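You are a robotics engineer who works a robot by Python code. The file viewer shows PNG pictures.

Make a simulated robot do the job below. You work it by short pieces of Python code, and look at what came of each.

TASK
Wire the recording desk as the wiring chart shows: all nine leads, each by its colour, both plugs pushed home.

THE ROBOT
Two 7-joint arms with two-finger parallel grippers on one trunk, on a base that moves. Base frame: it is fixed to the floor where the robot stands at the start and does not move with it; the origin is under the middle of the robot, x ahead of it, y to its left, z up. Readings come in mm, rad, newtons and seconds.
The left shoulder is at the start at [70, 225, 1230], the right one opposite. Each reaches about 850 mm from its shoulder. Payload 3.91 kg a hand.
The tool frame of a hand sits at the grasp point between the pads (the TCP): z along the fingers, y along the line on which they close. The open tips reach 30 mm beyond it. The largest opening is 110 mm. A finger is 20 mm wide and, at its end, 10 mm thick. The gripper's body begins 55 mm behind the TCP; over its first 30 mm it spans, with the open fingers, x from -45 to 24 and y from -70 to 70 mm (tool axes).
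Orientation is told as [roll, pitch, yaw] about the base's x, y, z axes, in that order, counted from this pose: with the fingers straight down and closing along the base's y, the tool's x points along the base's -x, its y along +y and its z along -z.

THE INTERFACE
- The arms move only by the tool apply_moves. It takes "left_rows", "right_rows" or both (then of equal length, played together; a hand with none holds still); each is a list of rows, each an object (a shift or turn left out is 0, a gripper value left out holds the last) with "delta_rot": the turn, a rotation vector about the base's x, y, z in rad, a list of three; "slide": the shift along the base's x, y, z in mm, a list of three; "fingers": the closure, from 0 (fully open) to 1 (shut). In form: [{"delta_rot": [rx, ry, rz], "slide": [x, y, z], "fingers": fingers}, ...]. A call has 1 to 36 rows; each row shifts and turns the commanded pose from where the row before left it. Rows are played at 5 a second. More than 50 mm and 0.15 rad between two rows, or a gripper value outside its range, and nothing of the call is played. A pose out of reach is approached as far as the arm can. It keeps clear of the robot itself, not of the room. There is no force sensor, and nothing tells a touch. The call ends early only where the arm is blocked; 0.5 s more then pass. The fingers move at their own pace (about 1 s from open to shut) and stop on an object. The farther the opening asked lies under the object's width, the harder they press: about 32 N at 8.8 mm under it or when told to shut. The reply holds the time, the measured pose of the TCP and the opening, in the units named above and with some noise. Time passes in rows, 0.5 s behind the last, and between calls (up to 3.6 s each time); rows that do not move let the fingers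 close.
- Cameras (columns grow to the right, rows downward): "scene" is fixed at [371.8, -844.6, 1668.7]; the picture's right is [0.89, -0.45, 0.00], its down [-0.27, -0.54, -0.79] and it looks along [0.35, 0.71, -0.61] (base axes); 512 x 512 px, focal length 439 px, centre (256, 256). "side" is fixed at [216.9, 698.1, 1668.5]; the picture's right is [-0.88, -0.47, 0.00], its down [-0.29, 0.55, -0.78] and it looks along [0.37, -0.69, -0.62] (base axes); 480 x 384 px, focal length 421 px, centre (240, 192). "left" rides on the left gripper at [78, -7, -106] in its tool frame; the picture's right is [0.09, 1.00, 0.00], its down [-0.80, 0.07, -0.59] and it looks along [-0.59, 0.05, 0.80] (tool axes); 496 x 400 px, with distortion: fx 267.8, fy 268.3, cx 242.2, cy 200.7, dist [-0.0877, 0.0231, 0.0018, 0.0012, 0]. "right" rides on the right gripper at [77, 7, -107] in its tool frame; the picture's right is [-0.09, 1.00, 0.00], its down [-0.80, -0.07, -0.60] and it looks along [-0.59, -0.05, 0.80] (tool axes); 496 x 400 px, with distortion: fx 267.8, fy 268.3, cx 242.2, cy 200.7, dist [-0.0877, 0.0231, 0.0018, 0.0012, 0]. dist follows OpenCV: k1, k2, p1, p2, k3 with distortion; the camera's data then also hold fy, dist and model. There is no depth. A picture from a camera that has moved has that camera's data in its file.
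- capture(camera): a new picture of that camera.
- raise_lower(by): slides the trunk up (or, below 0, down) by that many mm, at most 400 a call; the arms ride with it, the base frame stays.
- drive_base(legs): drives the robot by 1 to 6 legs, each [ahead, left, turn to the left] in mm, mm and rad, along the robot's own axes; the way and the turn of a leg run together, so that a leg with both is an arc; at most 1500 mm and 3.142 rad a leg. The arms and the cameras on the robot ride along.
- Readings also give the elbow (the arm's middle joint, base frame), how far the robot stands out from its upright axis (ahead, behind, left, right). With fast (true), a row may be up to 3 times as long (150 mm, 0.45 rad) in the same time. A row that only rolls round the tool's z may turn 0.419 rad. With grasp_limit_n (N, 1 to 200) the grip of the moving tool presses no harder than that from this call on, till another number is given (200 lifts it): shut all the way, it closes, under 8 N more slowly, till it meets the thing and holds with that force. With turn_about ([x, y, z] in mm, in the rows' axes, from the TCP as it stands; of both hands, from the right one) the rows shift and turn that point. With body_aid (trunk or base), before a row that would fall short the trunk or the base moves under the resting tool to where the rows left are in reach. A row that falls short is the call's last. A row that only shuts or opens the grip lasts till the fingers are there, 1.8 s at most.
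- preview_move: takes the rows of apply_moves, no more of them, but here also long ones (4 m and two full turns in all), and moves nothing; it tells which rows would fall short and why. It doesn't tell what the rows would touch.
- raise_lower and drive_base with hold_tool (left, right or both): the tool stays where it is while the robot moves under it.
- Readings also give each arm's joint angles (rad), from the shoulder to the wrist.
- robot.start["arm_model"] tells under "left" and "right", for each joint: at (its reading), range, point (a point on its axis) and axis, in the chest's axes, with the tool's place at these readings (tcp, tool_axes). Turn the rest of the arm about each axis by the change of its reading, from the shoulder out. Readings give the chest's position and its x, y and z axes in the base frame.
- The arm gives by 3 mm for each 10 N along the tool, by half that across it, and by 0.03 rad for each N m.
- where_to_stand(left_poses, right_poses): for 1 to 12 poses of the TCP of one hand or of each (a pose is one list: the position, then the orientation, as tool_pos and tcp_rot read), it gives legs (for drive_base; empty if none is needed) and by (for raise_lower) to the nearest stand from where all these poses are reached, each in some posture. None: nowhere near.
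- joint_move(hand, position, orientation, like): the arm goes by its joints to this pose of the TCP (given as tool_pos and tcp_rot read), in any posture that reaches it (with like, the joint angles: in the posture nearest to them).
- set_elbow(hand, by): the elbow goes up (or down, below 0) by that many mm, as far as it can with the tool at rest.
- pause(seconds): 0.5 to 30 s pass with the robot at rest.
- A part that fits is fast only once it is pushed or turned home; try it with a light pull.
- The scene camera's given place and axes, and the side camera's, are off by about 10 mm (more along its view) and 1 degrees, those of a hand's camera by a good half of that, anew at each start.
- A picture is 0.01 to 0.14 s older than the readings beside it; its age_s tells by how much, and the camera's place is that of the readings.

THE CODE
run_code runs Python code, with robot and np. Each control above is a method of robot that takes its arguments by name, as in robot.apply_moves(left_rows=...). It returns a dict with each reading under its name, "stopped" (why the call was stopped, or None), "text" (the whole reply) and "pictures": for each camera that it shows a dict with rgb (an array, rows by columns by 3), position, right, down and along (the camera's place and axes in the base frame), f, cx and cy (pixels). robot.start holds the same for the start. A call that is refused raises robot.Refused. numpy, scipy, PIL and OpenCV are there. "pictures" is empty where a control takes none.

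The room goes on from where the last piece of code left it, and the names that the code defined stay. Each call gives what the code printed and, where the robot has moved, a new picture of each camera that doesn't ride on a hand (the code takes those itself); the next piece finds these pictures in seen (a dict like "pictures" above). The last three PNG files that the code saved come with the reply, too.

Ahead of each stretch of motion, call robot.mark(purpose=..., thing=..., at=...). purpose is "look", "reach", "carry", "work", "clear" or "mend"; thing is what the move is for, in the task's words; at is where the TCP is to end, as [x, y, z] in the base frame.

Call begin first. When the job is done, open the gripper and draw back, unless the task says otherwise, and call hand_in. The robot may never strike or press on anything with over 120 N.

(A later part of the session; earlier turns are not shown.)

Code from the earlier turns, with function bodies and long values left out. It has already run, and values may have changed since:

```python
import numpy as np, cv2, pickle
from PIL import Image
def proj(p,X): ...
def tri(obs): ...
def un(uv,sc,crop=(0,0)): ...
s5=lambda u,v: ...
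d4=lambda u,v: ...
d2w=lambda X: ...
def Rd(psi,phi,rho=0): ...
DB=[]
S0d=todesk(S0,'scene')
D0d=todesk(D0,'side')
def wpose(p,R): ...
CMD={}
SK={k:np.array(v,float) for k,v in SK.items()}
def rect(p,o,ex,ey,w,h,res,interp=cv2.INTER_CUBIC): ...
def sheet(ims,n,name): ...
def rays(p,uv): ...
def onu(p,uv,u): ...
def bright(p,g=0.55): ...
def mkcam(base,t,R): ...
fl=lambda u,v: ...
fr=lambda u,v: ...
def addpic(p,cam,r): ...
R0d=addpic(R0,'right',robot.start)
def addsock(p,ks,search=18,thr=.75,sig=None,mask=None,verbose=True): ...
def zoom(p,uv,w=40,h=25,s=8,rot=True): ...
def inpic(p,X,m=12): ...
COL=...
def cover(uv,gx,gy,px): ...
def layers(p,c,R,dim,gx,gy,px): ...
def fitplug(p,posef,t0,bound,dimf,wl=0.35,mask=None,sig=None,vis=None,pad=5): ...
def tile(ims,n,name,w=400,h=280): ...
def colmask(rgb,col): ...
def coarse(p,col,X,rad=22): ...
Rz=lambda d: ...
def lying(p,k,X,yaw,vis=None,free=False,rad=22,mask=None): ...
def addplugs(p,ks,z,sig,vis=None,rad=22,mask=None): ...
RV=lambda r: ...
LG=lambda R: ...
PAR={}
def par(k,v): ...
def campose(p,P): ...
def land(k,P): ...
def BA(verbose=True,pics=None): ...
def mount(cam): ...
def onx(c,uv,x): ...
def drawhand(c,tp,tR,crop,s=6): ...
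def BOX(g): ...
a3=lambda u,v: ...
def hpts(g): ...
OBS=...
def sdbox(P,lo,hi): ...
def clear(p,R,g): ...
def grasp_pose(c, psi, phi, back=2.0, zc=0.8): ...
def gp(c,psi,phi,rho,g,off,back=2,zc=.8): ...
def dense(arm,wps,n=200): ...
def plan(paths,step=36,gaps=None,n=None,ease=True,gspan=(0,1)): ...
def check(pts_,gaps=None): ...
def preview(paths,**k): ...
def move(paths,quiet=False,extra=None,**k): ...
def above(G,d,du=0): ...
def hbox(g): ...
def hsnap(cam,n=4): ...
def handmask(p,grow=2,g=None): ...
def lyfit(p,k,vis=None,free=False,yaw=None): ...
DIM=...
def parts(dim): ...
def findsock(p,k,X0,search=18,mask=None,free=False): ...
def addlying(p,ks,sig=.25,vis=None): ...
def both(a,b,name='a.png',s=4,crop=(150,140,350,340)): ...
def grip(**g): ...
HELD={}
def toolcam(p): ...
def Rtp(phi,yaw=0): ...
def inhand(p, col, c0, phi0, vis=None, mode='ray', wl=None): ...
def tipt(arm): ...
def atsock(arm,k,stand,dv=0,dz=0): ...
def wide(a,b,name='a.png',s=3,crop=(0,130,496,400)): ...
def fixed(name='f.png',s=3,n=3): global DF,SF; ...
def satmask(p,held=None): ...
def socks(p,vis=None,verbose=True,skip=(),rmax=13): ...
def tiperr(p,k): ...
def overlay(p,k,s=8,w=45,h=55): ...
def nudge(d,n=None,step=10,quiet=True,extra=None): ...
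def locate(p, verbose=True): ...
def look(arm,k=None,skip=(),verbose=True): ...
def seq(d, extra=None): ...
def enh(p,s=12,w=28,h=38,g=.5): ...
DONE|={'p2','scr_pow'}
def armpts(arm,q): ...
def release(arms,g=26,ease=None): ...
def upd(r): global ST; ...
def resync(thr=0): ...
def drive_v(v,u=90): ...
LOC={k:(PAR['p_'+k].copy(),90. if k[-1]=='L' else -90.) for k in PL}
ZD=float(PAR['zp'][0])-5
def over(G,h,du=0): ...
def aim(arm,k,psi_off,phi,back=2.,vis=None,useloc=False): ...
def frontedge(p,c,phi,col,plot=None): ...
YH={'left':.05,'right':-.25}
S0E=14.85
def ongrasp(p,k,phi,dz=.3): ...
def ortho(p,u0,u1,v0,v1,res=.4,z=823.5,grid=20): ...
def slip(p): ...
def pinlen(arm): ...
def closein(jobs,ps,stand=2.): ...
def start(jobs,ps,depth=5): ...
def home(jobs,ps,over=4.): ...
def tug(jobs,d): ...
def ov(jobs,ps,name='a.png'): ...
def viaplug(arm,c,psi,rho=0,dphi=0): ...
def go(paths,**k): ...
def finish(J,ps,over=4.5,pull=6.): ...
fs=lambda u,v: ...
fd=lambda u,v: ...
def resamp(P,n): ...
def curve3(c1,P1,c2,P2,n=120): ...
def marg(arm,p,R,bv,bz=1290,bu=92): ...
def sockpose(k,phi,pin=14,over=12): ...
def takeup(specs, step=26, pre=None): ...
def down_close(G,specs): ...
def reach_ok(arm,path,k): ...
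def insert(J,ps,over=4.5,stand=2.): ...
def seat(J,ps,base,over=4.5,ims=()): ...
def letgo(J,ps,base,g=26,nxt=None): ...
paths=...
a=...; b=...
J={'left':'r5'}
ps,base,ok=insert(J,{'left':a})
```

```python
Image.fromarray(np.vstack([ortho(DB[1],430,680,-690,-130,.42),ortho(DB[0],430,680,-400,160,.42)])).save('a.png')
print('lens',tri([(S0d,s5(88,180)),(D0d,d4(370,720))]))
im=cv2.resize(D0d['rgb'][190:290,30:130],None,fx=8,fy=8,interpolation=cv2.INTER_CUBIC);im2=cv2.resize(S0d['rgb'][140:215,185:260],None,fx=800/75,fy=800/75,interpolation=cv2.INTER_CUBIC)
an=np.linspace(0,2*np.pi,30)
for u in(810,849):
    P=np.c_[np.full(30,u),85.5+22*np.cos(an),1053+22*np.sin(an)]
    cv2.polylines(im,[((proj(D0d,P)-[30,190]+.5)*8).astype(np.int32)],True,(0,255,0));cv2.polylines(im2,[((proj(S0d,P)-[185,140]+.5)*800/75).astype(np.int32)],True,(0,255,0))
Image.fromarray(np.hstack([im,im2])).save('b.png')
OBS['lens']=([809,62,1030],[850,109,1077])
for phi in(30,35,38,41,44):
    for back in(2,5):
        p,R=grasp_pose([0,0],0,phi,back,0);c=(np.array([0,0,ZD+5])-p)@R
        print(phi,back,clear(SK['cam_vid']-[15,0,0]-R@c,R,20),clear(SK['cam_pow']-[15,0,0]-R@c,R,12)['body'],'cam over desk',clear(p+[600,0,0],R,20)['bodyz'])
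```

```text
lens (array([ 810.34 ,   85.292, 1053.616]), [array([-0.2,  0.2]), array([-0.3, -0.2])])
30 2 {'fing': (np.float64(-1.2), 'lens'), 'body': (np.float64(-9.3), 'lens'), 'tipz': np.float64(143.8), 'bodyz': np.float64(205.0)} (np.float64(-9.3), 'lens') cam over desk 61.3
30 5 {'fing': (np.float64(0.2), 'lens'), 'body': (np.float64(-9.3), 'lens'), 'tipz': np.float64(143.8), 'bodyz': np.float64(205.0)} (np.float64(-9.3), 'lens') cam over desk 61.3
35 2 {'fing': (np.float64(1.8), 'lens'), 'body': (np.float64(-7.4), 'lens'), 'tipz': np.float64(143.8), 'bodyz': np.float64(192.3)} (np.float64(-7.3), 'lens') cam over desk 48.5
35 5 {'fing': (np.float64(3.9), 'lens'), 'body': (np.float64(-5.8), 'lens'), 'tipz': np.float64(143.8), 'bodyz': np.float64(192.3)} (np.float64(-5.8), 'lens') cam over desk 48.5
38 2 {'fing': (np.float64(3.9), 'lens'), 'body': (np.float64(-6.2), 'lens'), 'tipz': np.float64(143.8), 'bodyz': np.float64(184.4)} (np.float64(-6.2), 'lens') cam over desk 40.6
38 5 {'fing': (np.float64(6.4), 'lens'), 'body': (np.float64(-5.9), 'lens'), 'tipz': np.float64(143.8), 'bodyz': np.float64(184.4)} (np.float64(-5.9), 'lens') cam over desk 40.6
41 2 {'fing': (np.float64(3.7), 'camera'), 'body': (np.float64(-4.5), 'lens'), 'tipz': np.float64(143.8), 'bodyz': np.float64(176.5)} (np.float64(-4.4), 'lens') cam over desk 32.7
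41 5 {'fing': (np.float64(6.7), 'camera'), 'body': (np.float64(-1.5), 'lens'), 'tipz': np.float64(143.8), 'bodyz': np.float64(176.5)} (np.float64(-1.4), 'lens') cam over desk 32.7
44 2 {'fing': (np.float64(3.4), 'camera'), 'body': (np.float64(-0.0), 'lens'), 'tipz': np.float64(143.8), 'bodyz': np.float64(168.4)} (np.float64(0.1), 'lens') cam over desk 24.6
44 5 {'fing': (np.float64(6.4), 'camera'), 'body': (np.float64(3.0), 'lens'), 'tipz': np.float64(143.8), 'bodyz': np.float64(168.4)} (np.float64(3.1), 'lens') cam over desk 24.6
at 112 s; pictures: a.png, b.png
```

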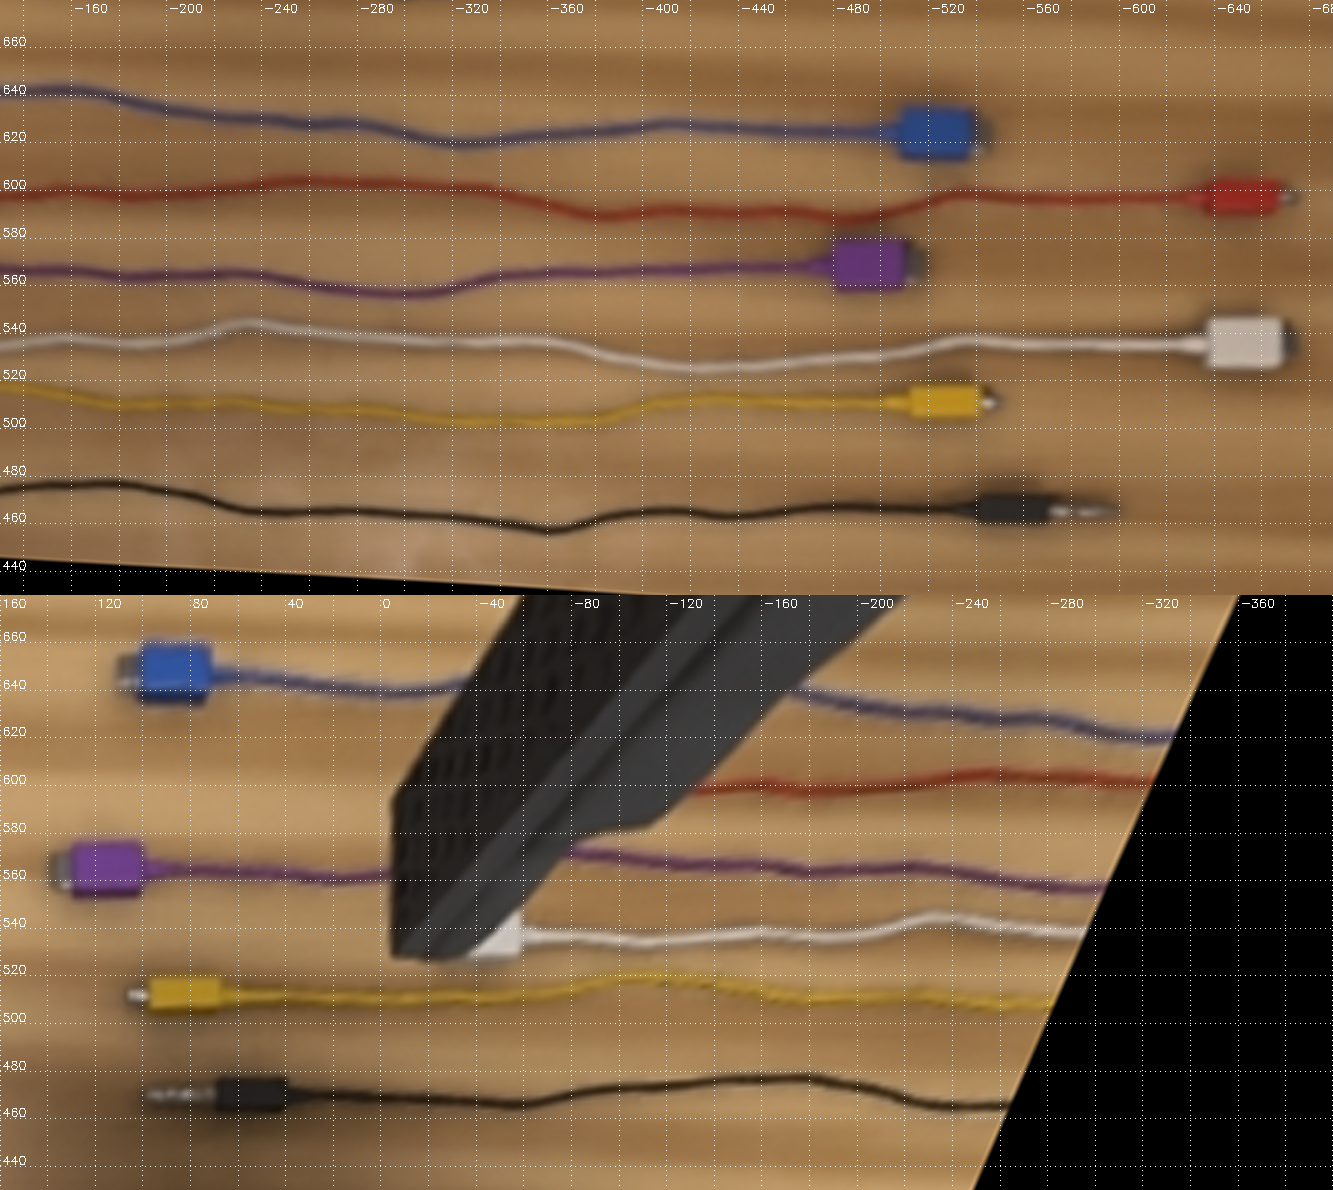

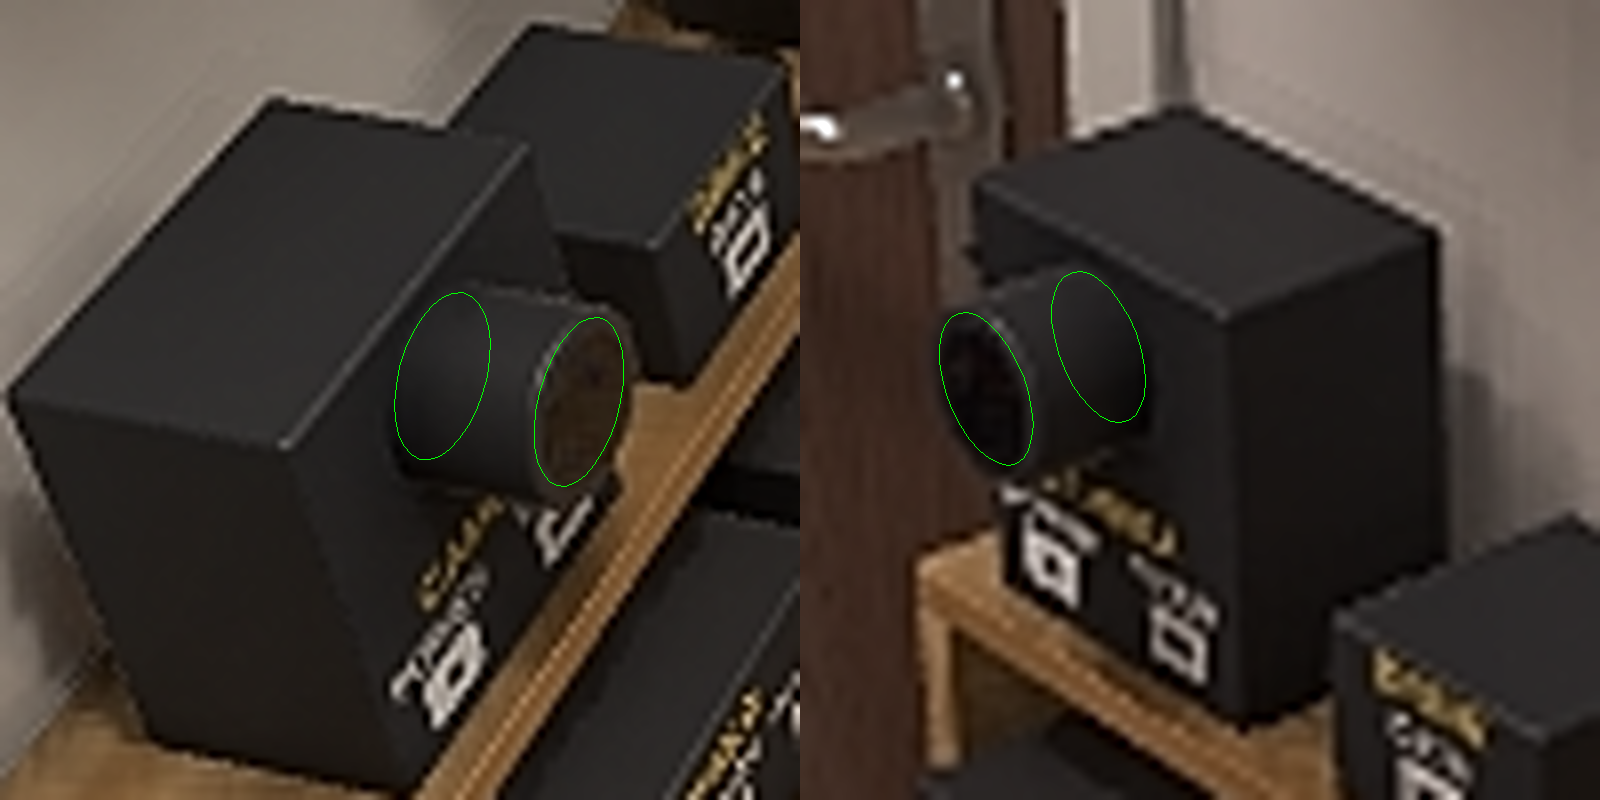

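```python
def ony(c,p,uv,y):
    d=rays(c,uv)@p['vR'];o=(c['position']-p['vp'])@p['vR'];return o+d*((y-o[1])/d[:,1])[:,None]
c5=lambda u,v:un((u,v),5,(270,150))
for y in(17,-17): print(ony(D0d,DB[0],[c5(52,430),c5(112,437),c5(58,345),c5(76,277)],y).round(0).tolist())
print(ony(D0d,DB[0],[c5(106,560),c5(280,590),c5(112,490),c5(128,375)],56).round(0).tolist())
c6=lambda u,v:un((u-750,v),5,(30,185))
for y in(-17,): print(ony(S0d,R0d,[c6(1370,436),c6(1330,447),c6(1355,335)],y).round(0).tolist())
print('cam',ony(D0d,DB[0],[c5(572,345),c5(640,298),c5(512,292)],8).round(0).tolist(),ony(S0d,R0d,[c6(868,405),c6(800,365),c6(922,365)],-3).round(0).tolist())
def sdlens(P):
    d=np.c_[810-P[:,0],np.hypot(P[:,1]-85.3,P[:,2]-1053.6)-26.5];return np.linalg.norm(np.maximum(d,0),axis=1)+np.minimum(d.max(1),0)
```

```text
[[-44.0, 17.0, -62.0], [-27.0, 17.0, -64.0], [-44.0, 17.0, -94.0], [-41.0, 17.0, -119.0]]
[[-48.0, -17.0, -29.0], [-30.0, -17.0, -31.0], [-48.0, -17.0, -64.0], [-45.0, -17.0, -90.0]]
[[-22.0, 56.0, -56.0], [24.0, 56.0, -57.0], [-23.0, 56.0, -83.0], [-22.0, 56.0, -123.0]]
[[-45.0, -17.0, -62.0], [-32.0, -17.0, -62.0], [-46.0, -17.0, -101.0]]
cam [[86.0, 8.0, -115.0], [99.0, 8.0, -134.0], [69.0, 8.0, -129.0]] [[86.0, -3.0, -111.0], [99.0, -3.0, -130.0], [70.0, -3.0, -120.0]]
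at 112 s; pictures: none, as the robot has not moved
```

```python
def hbox(g):
    h=g/2;B=[]
    for s in(-1,1):
        for (z0,z1,t,w) in((3,30,10,10),(-40,3,14.5,10),(-55,-40,16,12)): B.append(([-w,min(s*h,s*(h+t)),z0],[w,max(s*h,s*(h+t)),z1]))
    B+=[([-24,-57,-120],[24,57,-55]),([-45.5,-18,-122],[-24,18,-61]),([-33,-33,-160],[33,33,-120]),([-42,-42,-226],[42,42,-155]),([62,-18,-140],[90,20,-103]),([85,-18,-145],[102,20,-122])]
    return B
del OBS['lens']
def clear(p,R,g):
    hp=hpts(g);F=np.vstack(hp[:6])@R.T+p;Bd=np.vstack(hp[6:])@R.T+p
    f=lambda P:min([(round(float(sdbox(P,*b).min()),1),k) for k,b in OBS.items()]+[(round(float(sdlens(P).min()),1),'lens')])
    return dict(fing=f(F),body=f(Bd),tipz=round(float(F[:,2].min()-ZD),1),bodyz=round(float(Bd[:,2].min()-ZD),1))
for phi in(38,41,44,47,50):
    for back in(3,5):
        p,R=grasp_pose([0,0],0,phi,back,0);c=(np.array([0,0,ZD+5])-p)@R
        print(phi,back,c.round(1),clear(SK['cam_vid']-[15,0,0]-R@c,R,30),clear(SK['cam_pow']-[15,0,0]-R@c,R,24)['body'],'cam over desk',clear(p+[600,0,0],R,20)['bodyz'])
for bv in(-320,-270,-220,-170):
    print(bv,marg('left',*grasp_pose([644,87],87,46,4),bv),marg('left',[630,170,900],Rd(90,46),bv),marg('right',*grasp_pose([624,-420],-88,26),bv),marg('left',*sockpose('cam_vid',46),bv),marg('right',*sockpose('r3',26),bv))
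```

```text
38 3 [ 2.7  0.  29.4] {'fing': (4.7, 'lens'), 'body': (-5.2, 'lens'), 'tipz': 143.8, 'bodyz': 199.3} (-5.0, 'lens') cam over desk 55.6
38 5 [ 1.1  0.  30.6] {'fing': (6.0, 'lens'), 'body': (-3.9, 'lens'), 'tipz': 143.8, 'bodyz': 199.3} (-3.9, 'lens') cam over desk 55.6
41 3 [ 3.4  0.  29.1] {'fing': (4.7, 'camera'), 'body': (-1.4, 'lens'), 'tipz': 143.8, 'bodyz': 191.7} (-1.4, 'lens') cam over desk 47.9
41 5 [ 1.9  0.  30.4] {'fing': (6.7, 'camera'), 'body': (0.6, 'lens'), 'tipz': 143.8, 'bodyz': 191.7} (0.6, 'lens') cam over desk 47.9
44 3 [ 4.1  0.  28.7] {'fing': (4.4, 'camera'), 'body': (3.0, 'lens'), 'tipz': 143.8, 'bodyz': 183.9} (3.1, 'lens') cam over desk 40.1
44 5 [ 2.7  0.  30.1] {'fing': (6.4, 'camera'), 'body': (5.0, 'lens'), 'tipz': 143.8, 'bodyz': 183.9} (5.1, 'lens') cam over desk 40.1
47 3 [ 4.8  0.  28.3] {'fing': (4.1, 'camera'), 'body': (7.4, 'lens'), 'tipz': 143.8, 'bodyz': 176.0} (7.5, 'lens') cam over desk 32.2
47 5 [ 3.4  0.  29.8] {'fing': (6.1, 'camera'), 'body': (9.4, 'lens'), 'tipz': 143.8, 'bodyz': 176.0} (9.5, 'lens') cam over desk 32.2
50 3 [ 5.3  0.  27.8] {'fing': (3.9, 'camera'), 'body': (11.8, 'lens'), 'tipz': 143.8, 'bodyz': 168.0} (11.8, 'lens') cam over desk 24.2
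50 5 [ 4.   0.  29.3] {'fing': (5.9, 'camera'), 'body': (13.8, 'lens'), 'tipz': 143.8, 'bodyz': 168.0} (13.8, 'lens') cam over desk 24.2
-320 0.36 0.37 0.18 0.81 None
-270 0.29 0.28 0.18 0.8 None
-220 0.23 0.2 0.2 0.81 0.16
-170 0.18 0.13 0.23 0.85 0.34
at 112 s; pictures: none, as the robot has not moved
```

```python
def ongrasp(p,k,phi,dz=0):
    col=k[:-1];arm=p['cam'];c=(np.r_[LOC[k][0],PAR['zp'][0]+dz]-p['vp'])@p['vR'];c[1]=YH[arm];c0=c.copy();R=Rtp(phi)
    e=R.T@(mount(arm)[0]-c)-[15,0,5];kk=-e[0]/e[2];sa,sz=1.,.35
    for _ in range(2):
        m=frontedge(p,c,phi,col)-S0E;c=c+R@np.array([m*sa**2,0,m*kk*sz**2])/(sa**2+(sz*kk)**2)
    HELD[arm]=dict(col=col,c=c,phi=phi,yaw=0,ref=p);print(arm,k,'centre in tool',c.round(2),'shift (axis,up)',(R.T@(c-c0))[[0,2]].round(2))
_ov=overlay
import warnings;warnings.filterwarnings('ignore')
LOC['blueL']=(LOC['blueL'][0],87.5);LOC['blueR']=(LOC['blueR'][0],-92.)
letgo(J,ps,base,30)
if go({'left':[above(CMD['left'],50),(np.array([725,-318,990]),Rd(5,32)),(np.array([660,-270,1030]),Rd(25,40))]}):
    robot.mark(purpose='reach',thing='blue lead',at=d2w(grasp_pose(LOC['blueL'][0],87,45,4,0)[0]).tolist())
    drive_v(-193)
    SP={'left':('blueL',87,45,32,4)}
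    G=takeup(SP,step=34,pre={'left':[(np.array([640,-20,985]),Rd(62,44))]})
```

```text
left gap 29.9
left 9 fing (4.1, 'lowdev') body (37.0, 'shelf') tipz 23.1 bodyz 93.4
left rows 9 at [ 658.4 -269.7 1033.4] err [-1.6  0.3  3.4] [ 0. -2.  3.] gap 29.9 q [ 0.7   0.25 -0.95  1.72  0.09 -1.76  1.19] t 115.1
base (array([  87.565, -192.315]), 0.265)
left 14 fing (139.9, 'lowdev') body (116.2, 'lowdev') tipz 15.0 bodyz 52.5
left rows 14 at [642.5  69.1 866.3] err [-0.7  0.2  1.4] [-1. -1.  2.] gap 31.8 q [ 0.65  0.36 -1.03  1.2   0.4  -1.85  1.76] t 120.3
left p1(0.5,0.8 r8 v1.0)
left vis-cmd [-0.6 -0.1  0.8] [-2. -0.  2.] read-cmd [-0.7  0.2  1.5] sd [0.51 0.52 0.29] cost 1.4 n 1
blueL moved [-0.1  0.4  0. ] yaw [87.7] rms 7.6
left down by [  0.5   0.4 -15.8]
at 120 s; pictures: scene, side, a.png
```

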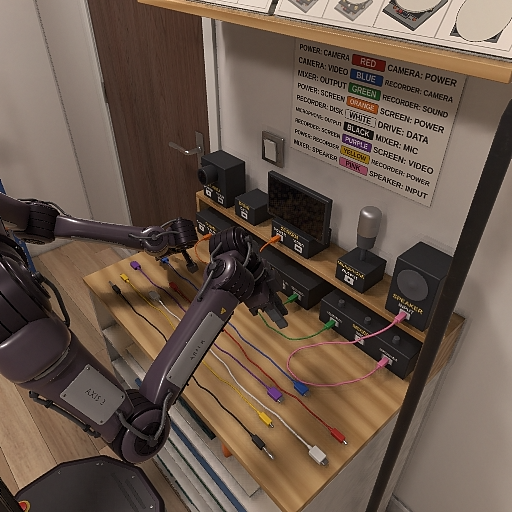

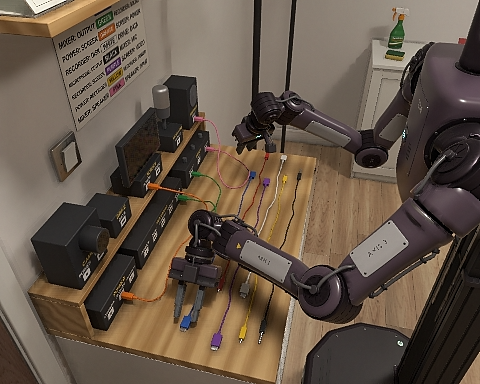

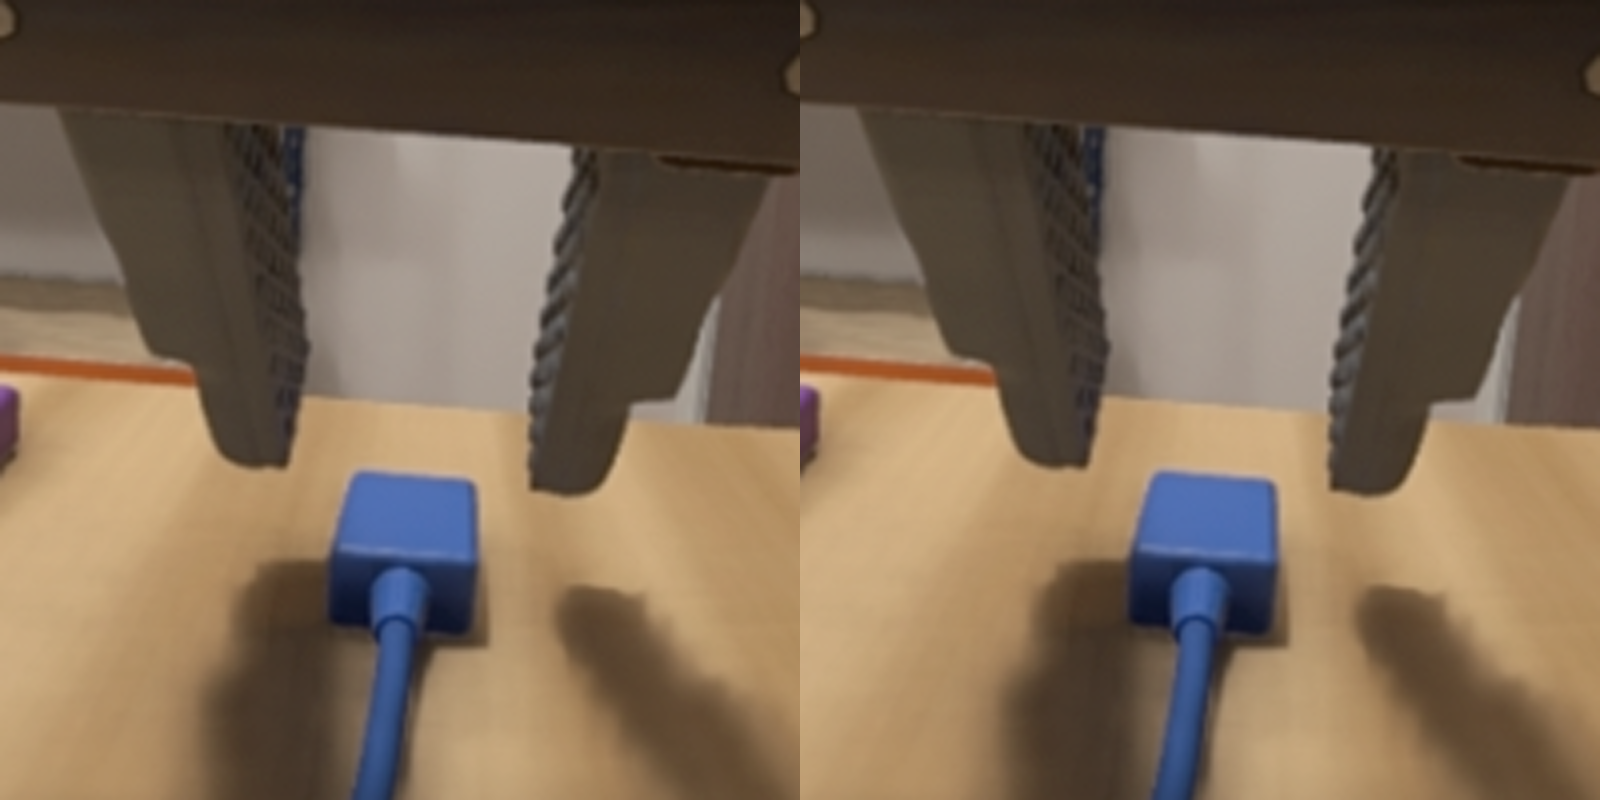

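```python
p=[q for q in DB if q['cam']=='left'][-1];vis=[]
X=np.r_[LOC['blueL'][0],0];dim=DIM['hdmi']
t,e=fitplug(p,lambda t:(np.array([t[0],t[1],ZD+t[5]/2]),Rz(t[2])),[X[0],X[1],87.7,29.4,19.3,10],[3,3,5,3,3,3],lambda t:list(t[3:6])+dim[3:],vis=vis,mask=handmask(p));print(t,e)
for q,k in((DB[8],'blueL'),(DB[8],'greenL'),(DB[9],'blueR'),([q for q in DB if q['cam']=='left' and abs(q['tp'][1]-54.8)<.2][0],'blueL'),([q for q in DB if q['cam']=='left' and abs(q['tp'][1]-54.8)<.2][0],'greenL')):
    X=PAR['p_'+k];d=DIM[COL[k[:-1]]]
    t,e=fitplug(q,lambda t:(np.array([t[0],t[1],ZD+t[5]/2]),Rz(t[2])),[X[0],X[1],88 if k[-1]=='L' else -92]+d[:3],[3,3,5,3,3,3],lambda t:list(t[3:6])+d[3:],vis=vis,mask=handmask(q));print(k,t,e)
tile(vis,6,'b.png',270,300)
G['left']=(G['left'][0]-[0,0,1.0],G['left'][1])
down_close(G,SP)
```

```text
[644.127  89.188  87.661  29.777  19.29    9.2  ] 7.208066752584545
blueL [644.258  86.809  86.935  28.774  19.015  10.269] 8.961358702446514
greenL [724.904  66.175  90.888  28.762  11.889  10.082] 6.830535405933525
blueR [ 620.292 -523.984  -91.687   30.062   19.361    8.296] 8.302940028982595
blueL [643.866  87.179  87.309  29.176  18.943   9.368] 8.686382475795046
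greenL [725.144  66.338  90.617  29.977  11.613  10.247] 5.44199890461158
left rows 3 at [644.8  69.7 849.9] err [1.1 0.3 1.8] [-1. -1.  2.] gap 31.8 q [ 0.65  0.34 -1.03  1.14  0.4  -1.81  1.77] t 121.5
left plug in tool [ 2.   1.3 30.1] moved [0.4 1.9] tipz -0.6
left gap 18.5 err [ 0.  -0.6  0.4] t 122.8
left blueL centre in tool [ 2.27  0.05 28.78] shift (axis,up) [0.24 0.11]
at 123 s; pictures: scene, side, b.png, a.png
```

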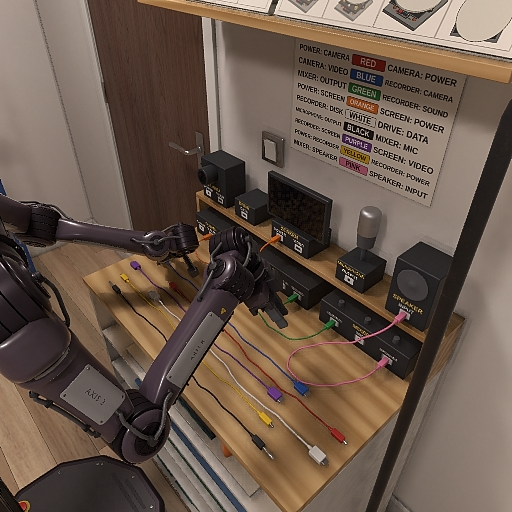

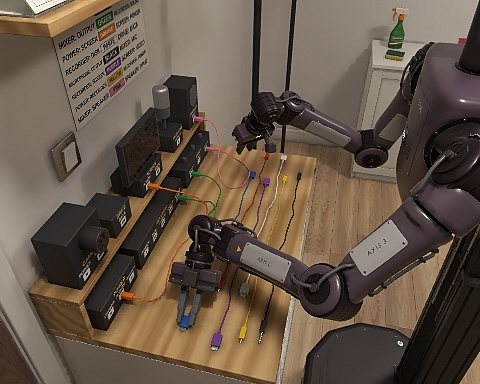

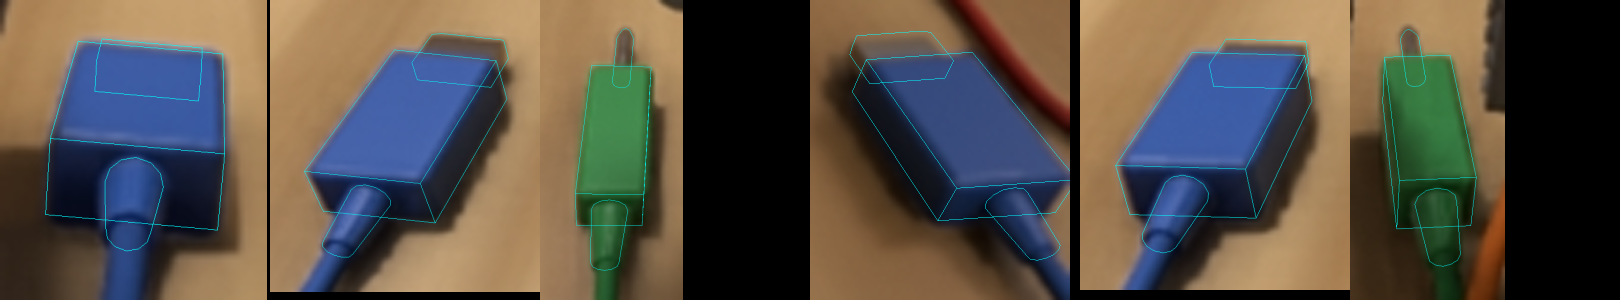

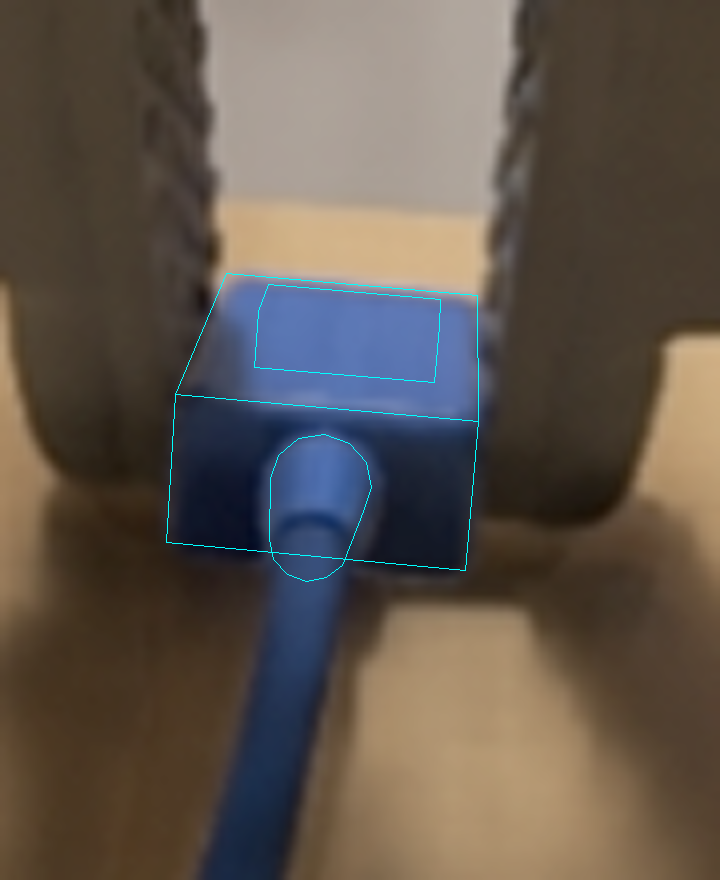

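```python
robot.mark(purpose='carry',thing='blue lead',at=d2w([645,175,890]).tolist())
paths={'left':[viaplug('left',[644,110,848],88),viaplug('left',[644,190,865],88)],'right':[(np.array([622,-400,935]),Rd(-86,26))]}
if go(paths,step=24,gaps={'right':31}):
    b=look('right');a=look('left');wide(a,b);fixed()
    o=lying(b,'blueR',[625,-418,PAR['zp'][0]],-90,None,rad=30,mask=handmask(b));print(o)
```

```text
left 12 fing (146.1, 'lowdev') body (114.8, 'lowdev') tipz -1.8 bodyz 35.7
right 12 fing (164.1, 'lowdev') body (158.8, 'lowdev') tipz 82.1 bodyz 152.3
left rows 12 at [643.2 171.9 886.7] err [-0.2  0.7 -0.3] [ 2. -1.  2.] gap 18.5 q [ 0.58  0.55 -0.86  1.3   0.4  -1.79  1.63] t 126.3
right rows 12 at [ 621.8 -401.2  934.1] err [-0.2 -1.2 -0.9] [ 1. -5.  1.] gap 30.8 q [ 0.42  0.21 -0.4   1.56 -0.26 -1.99  2.04] t 126.3
right m2(-1.7,-0.8 r4 v1.0)
right vis-cmd [ 0.3 -1.  -1.4] [ 0. -5.  1.] read-cmd [-0.4 -1.4 -1.5] sd [0.48 0.55 0.43] cost 1.8 n 1
left 
left vis-cmd [ 0.4  1.2 -0.1] [ 2. -2.  1.] read-cmd [ 0.4  1.2 -0.1] sd [0.7 0.7 0.7] cost 0.0 n 0
(array([ 625.82 , -416.172,  826.594]), array([-91.947]), np.float64(4.080660314803928))
at 126 s; pictures: scene, side, a.png, f.png
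```

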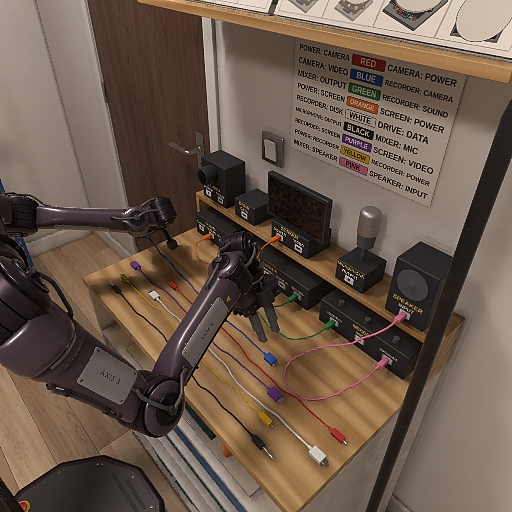

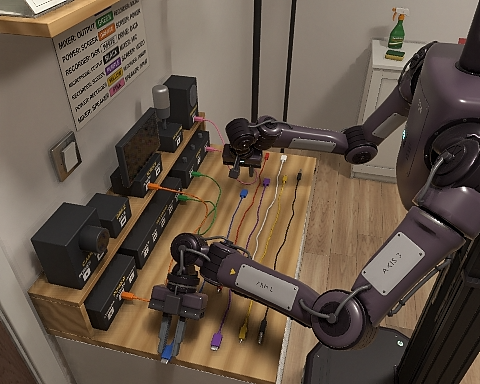

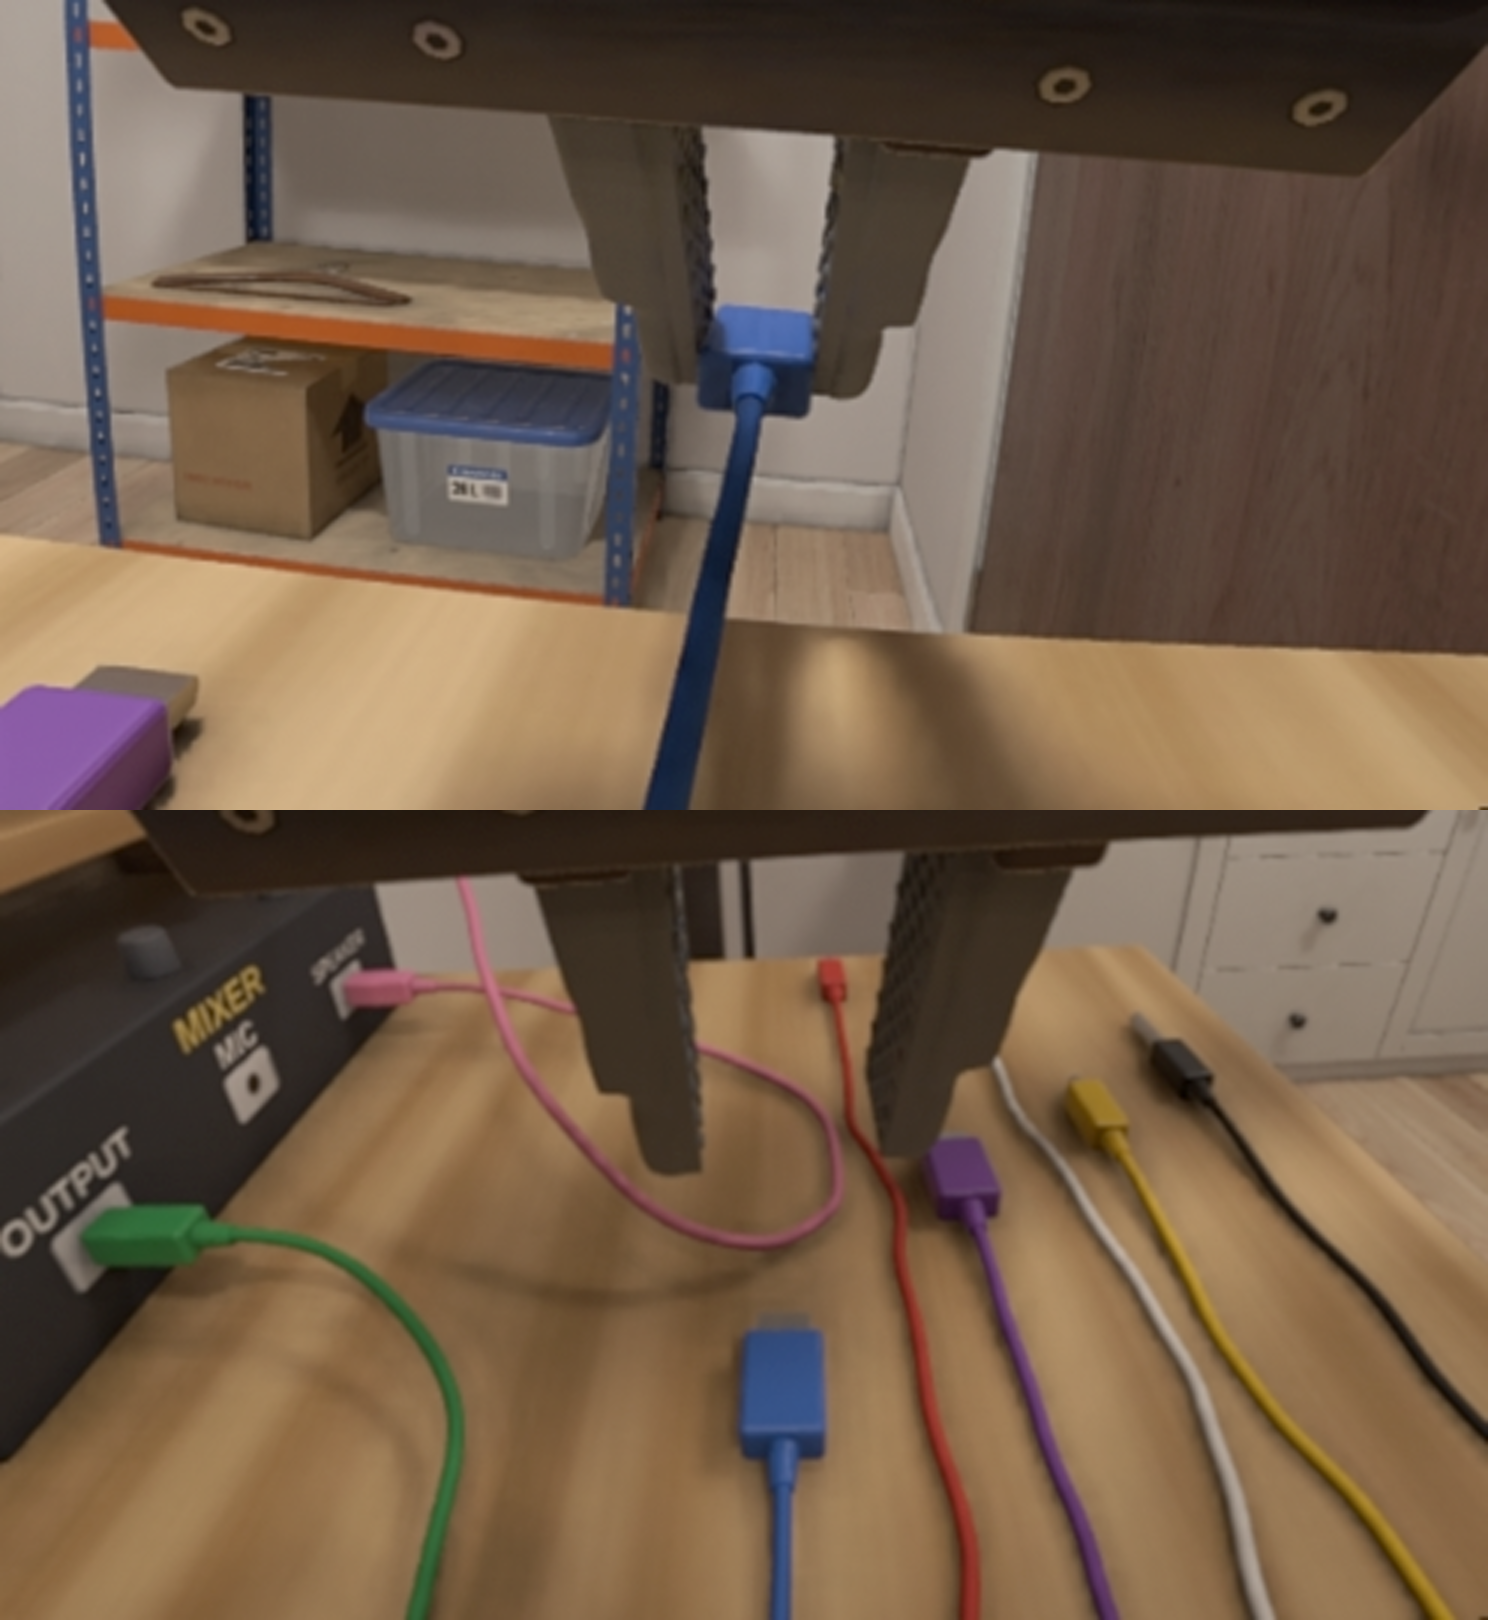

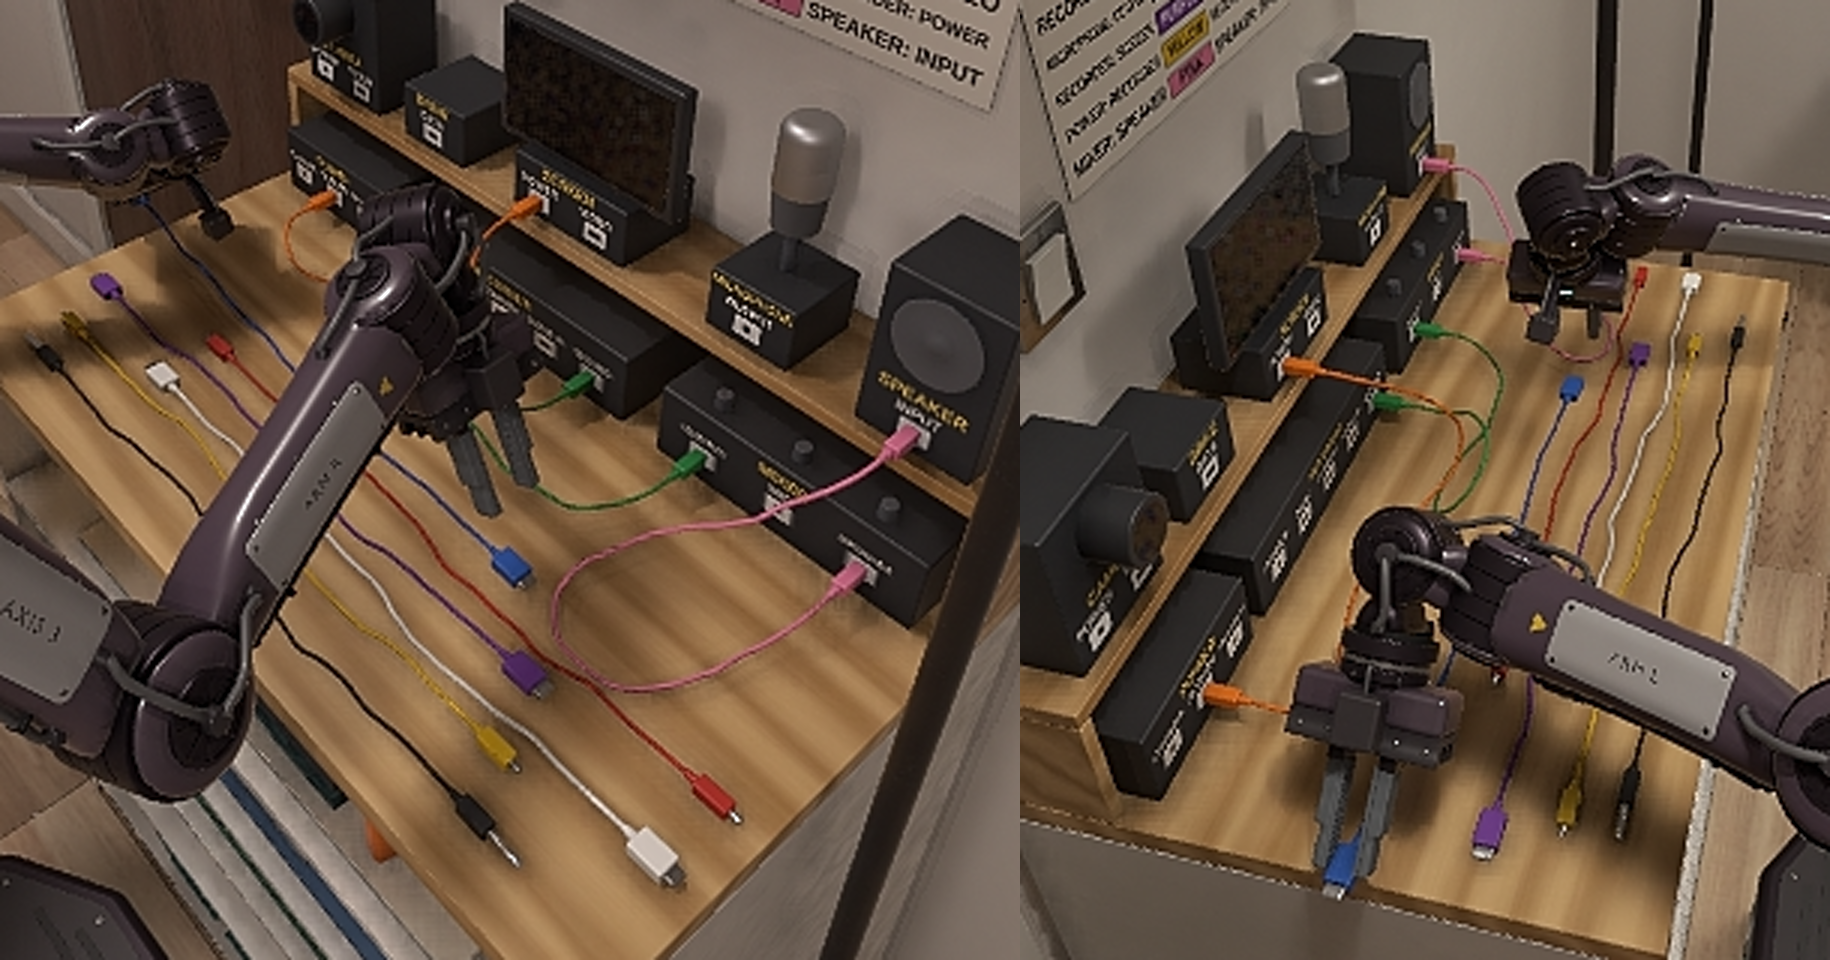

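```python
LOC['blueR']=(o[0][:2],o[1][0])
SP={'right':('blueR',-91,36,31,3)}
robot.mark(purpose='reach',thing='blue lead',at=d2w(grasp_pose(LOC['blueR'][0],-91,36,3,0)[0]).tolist())
G=takeup(SP)
if G:
    G['right']=(G['right'][0]-[0,0,.6],G['right'][1]);down_close(G,SP)
```

```text
right 5 fing (155.8, 'lowdev') body (130.0, 'lowdev') tipz 15.0 bodyz 75.5
right rows 5 at [ 626.5 -401.1  865.7] err [ 0.4 -0.6 -1. ] [-1. -3.  0.] gap 30.8 q [ 0.51  0.25 -0.66  1.3  -0.2  -1.9   2.25] t 127.8
right m2(0.8,-0.0 r4 v1.0)
right vis-cmd [ 0.  -1.4 -1.3] [-1. -4. -1.] read-cmd [ 0.3 -1.2 -1.4] sd [0.47 0.59 0.34] cost 0.4 n 1
blueR moved [ 0.6 -0.6  0. ] yaw [-91.3] rms 4.6
right down by [  0.6   0.8 -13.7]
right rows 3 at [ 626.  -402.2  850.9] err [-0.6 -2.5 -1.6] [-1. -3.  0.] gap 30.8 q [ 0.51  0.24 -0.68  1.25 -0.19 -1.86  2.26] t 129.0
right plug in tool [ 1.4 -0.3 29. ] moved [ 0.  -0.5] tipz -0.9
right gap 18.5 err [ 0.7 -1.3 -0.8] t 129.7
right blueR centre in tool [ 1.91 -0.25 29.38] shift (axis,up) [0.17 0.05]
at 130 s; pictures: scene, side, a.png
```

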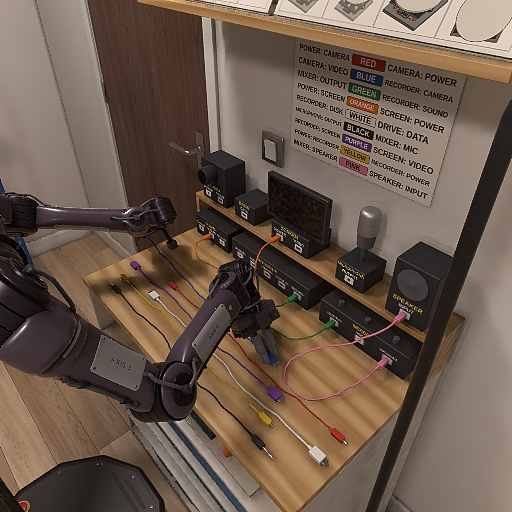

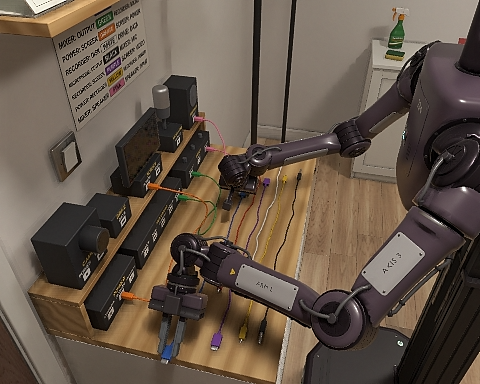

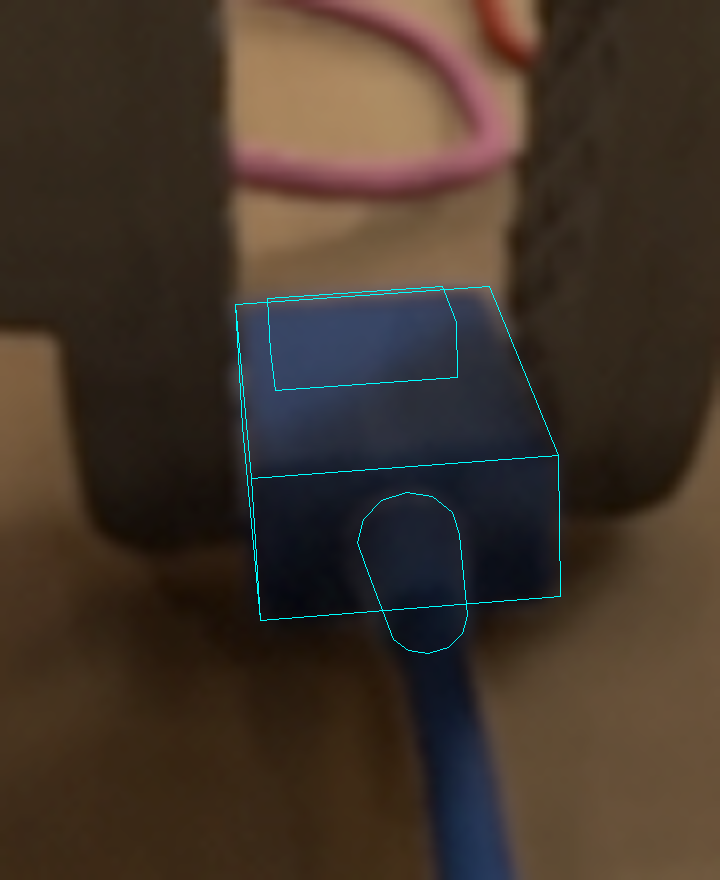

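```python
paths={'right':[viaplug('right',[626,-395,865],-88),viaplug('right',[635,-280,900],-72),viaplug('right',[675,-165,890],-42),viaplug('right',[733,-140,866],-8),viaplug('right',[762,-168,855],0),atsock('right','r3',17),atsock('right','r3',9)],
       'left':[viaplug('left',[670,185,915],65),viaplug('left',[730,150,965],28),viaplug('left',[775,85,973],5),atsock('left','cam_vid',22),atsock('left','cam_vid',9)]}
robot.mark(purpose='carry',thing='blue lead',at=d2w(atsock('right','r3',9)[0]).tolist())
if reach_ok('right',paths['right'],'r3') and reach_ok('left',paths['left'],'cam_vid') and go(paths,step=27):
    a=look('left','cam_vid');b=look('right','r3');wide(a,b);fixed()
```

```text
right 27 fing (23.3, 'lowdev') body (72.5, 'lowdev') tipz 0.7 bodyz 61.3
left 27 fing (24.2, 'camera') body (24.4, 'lens') tipz 37.1 bodyz 74.6
right rows 27 at [ 764.  -199.8  873.5] err [-0.9 -0.5 -1.6] [-0.  3. -1.] gap 18.5 q [ 0.96  0.14 -1.2   0.96 -0.57 -0.88  1.64] t 135.7
left rows 27 at [795.2  54.2 991.9] err [-1.4 -1.1 -0.4] [-1. -1.  3.] gap 18.6 q [ 0.52  0.29 -0.17  1.41 -0.48 -1.04  0.66] t 135.7
left cam_pow(-0.2,-0.7 r11 v1.0) cam_vid(-0.1,-1.1 r8 v0.2 REJ) drive(-0.2,-0.8 r8 v1.0)
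left vis-cmd [-1.3 -0.4  0.1] [-1. -0.  3.] read-cmd [-1.2 -0.6 -0.6] sd [0.17 0.16 0.12] cost 1.4 n 2
left cam_vid tip [-10.24  -0.23   0.15] axis [0.2 0. ]
right r1(0.5,-0.3 r6 v1.0) r2(0.3,-0.3 r6 v1.0) r3(0.1,-0.4 r5 v0.4) r4(-0.3,-0.4 r6 v0.9)
right vis-cmd [-0.6 -0.6 -2. ] [ 0.  3. -0.] read-cmd [-1.3 -0.5 -2.1] sd [0.15 0.12 0.11] cost 1.5 n 4
right r3 tip [-9.66 -0.59 -2.12] axis [ 0.  -0.2]
at 136 s; pictures: scene, side, a.png, f.png
```

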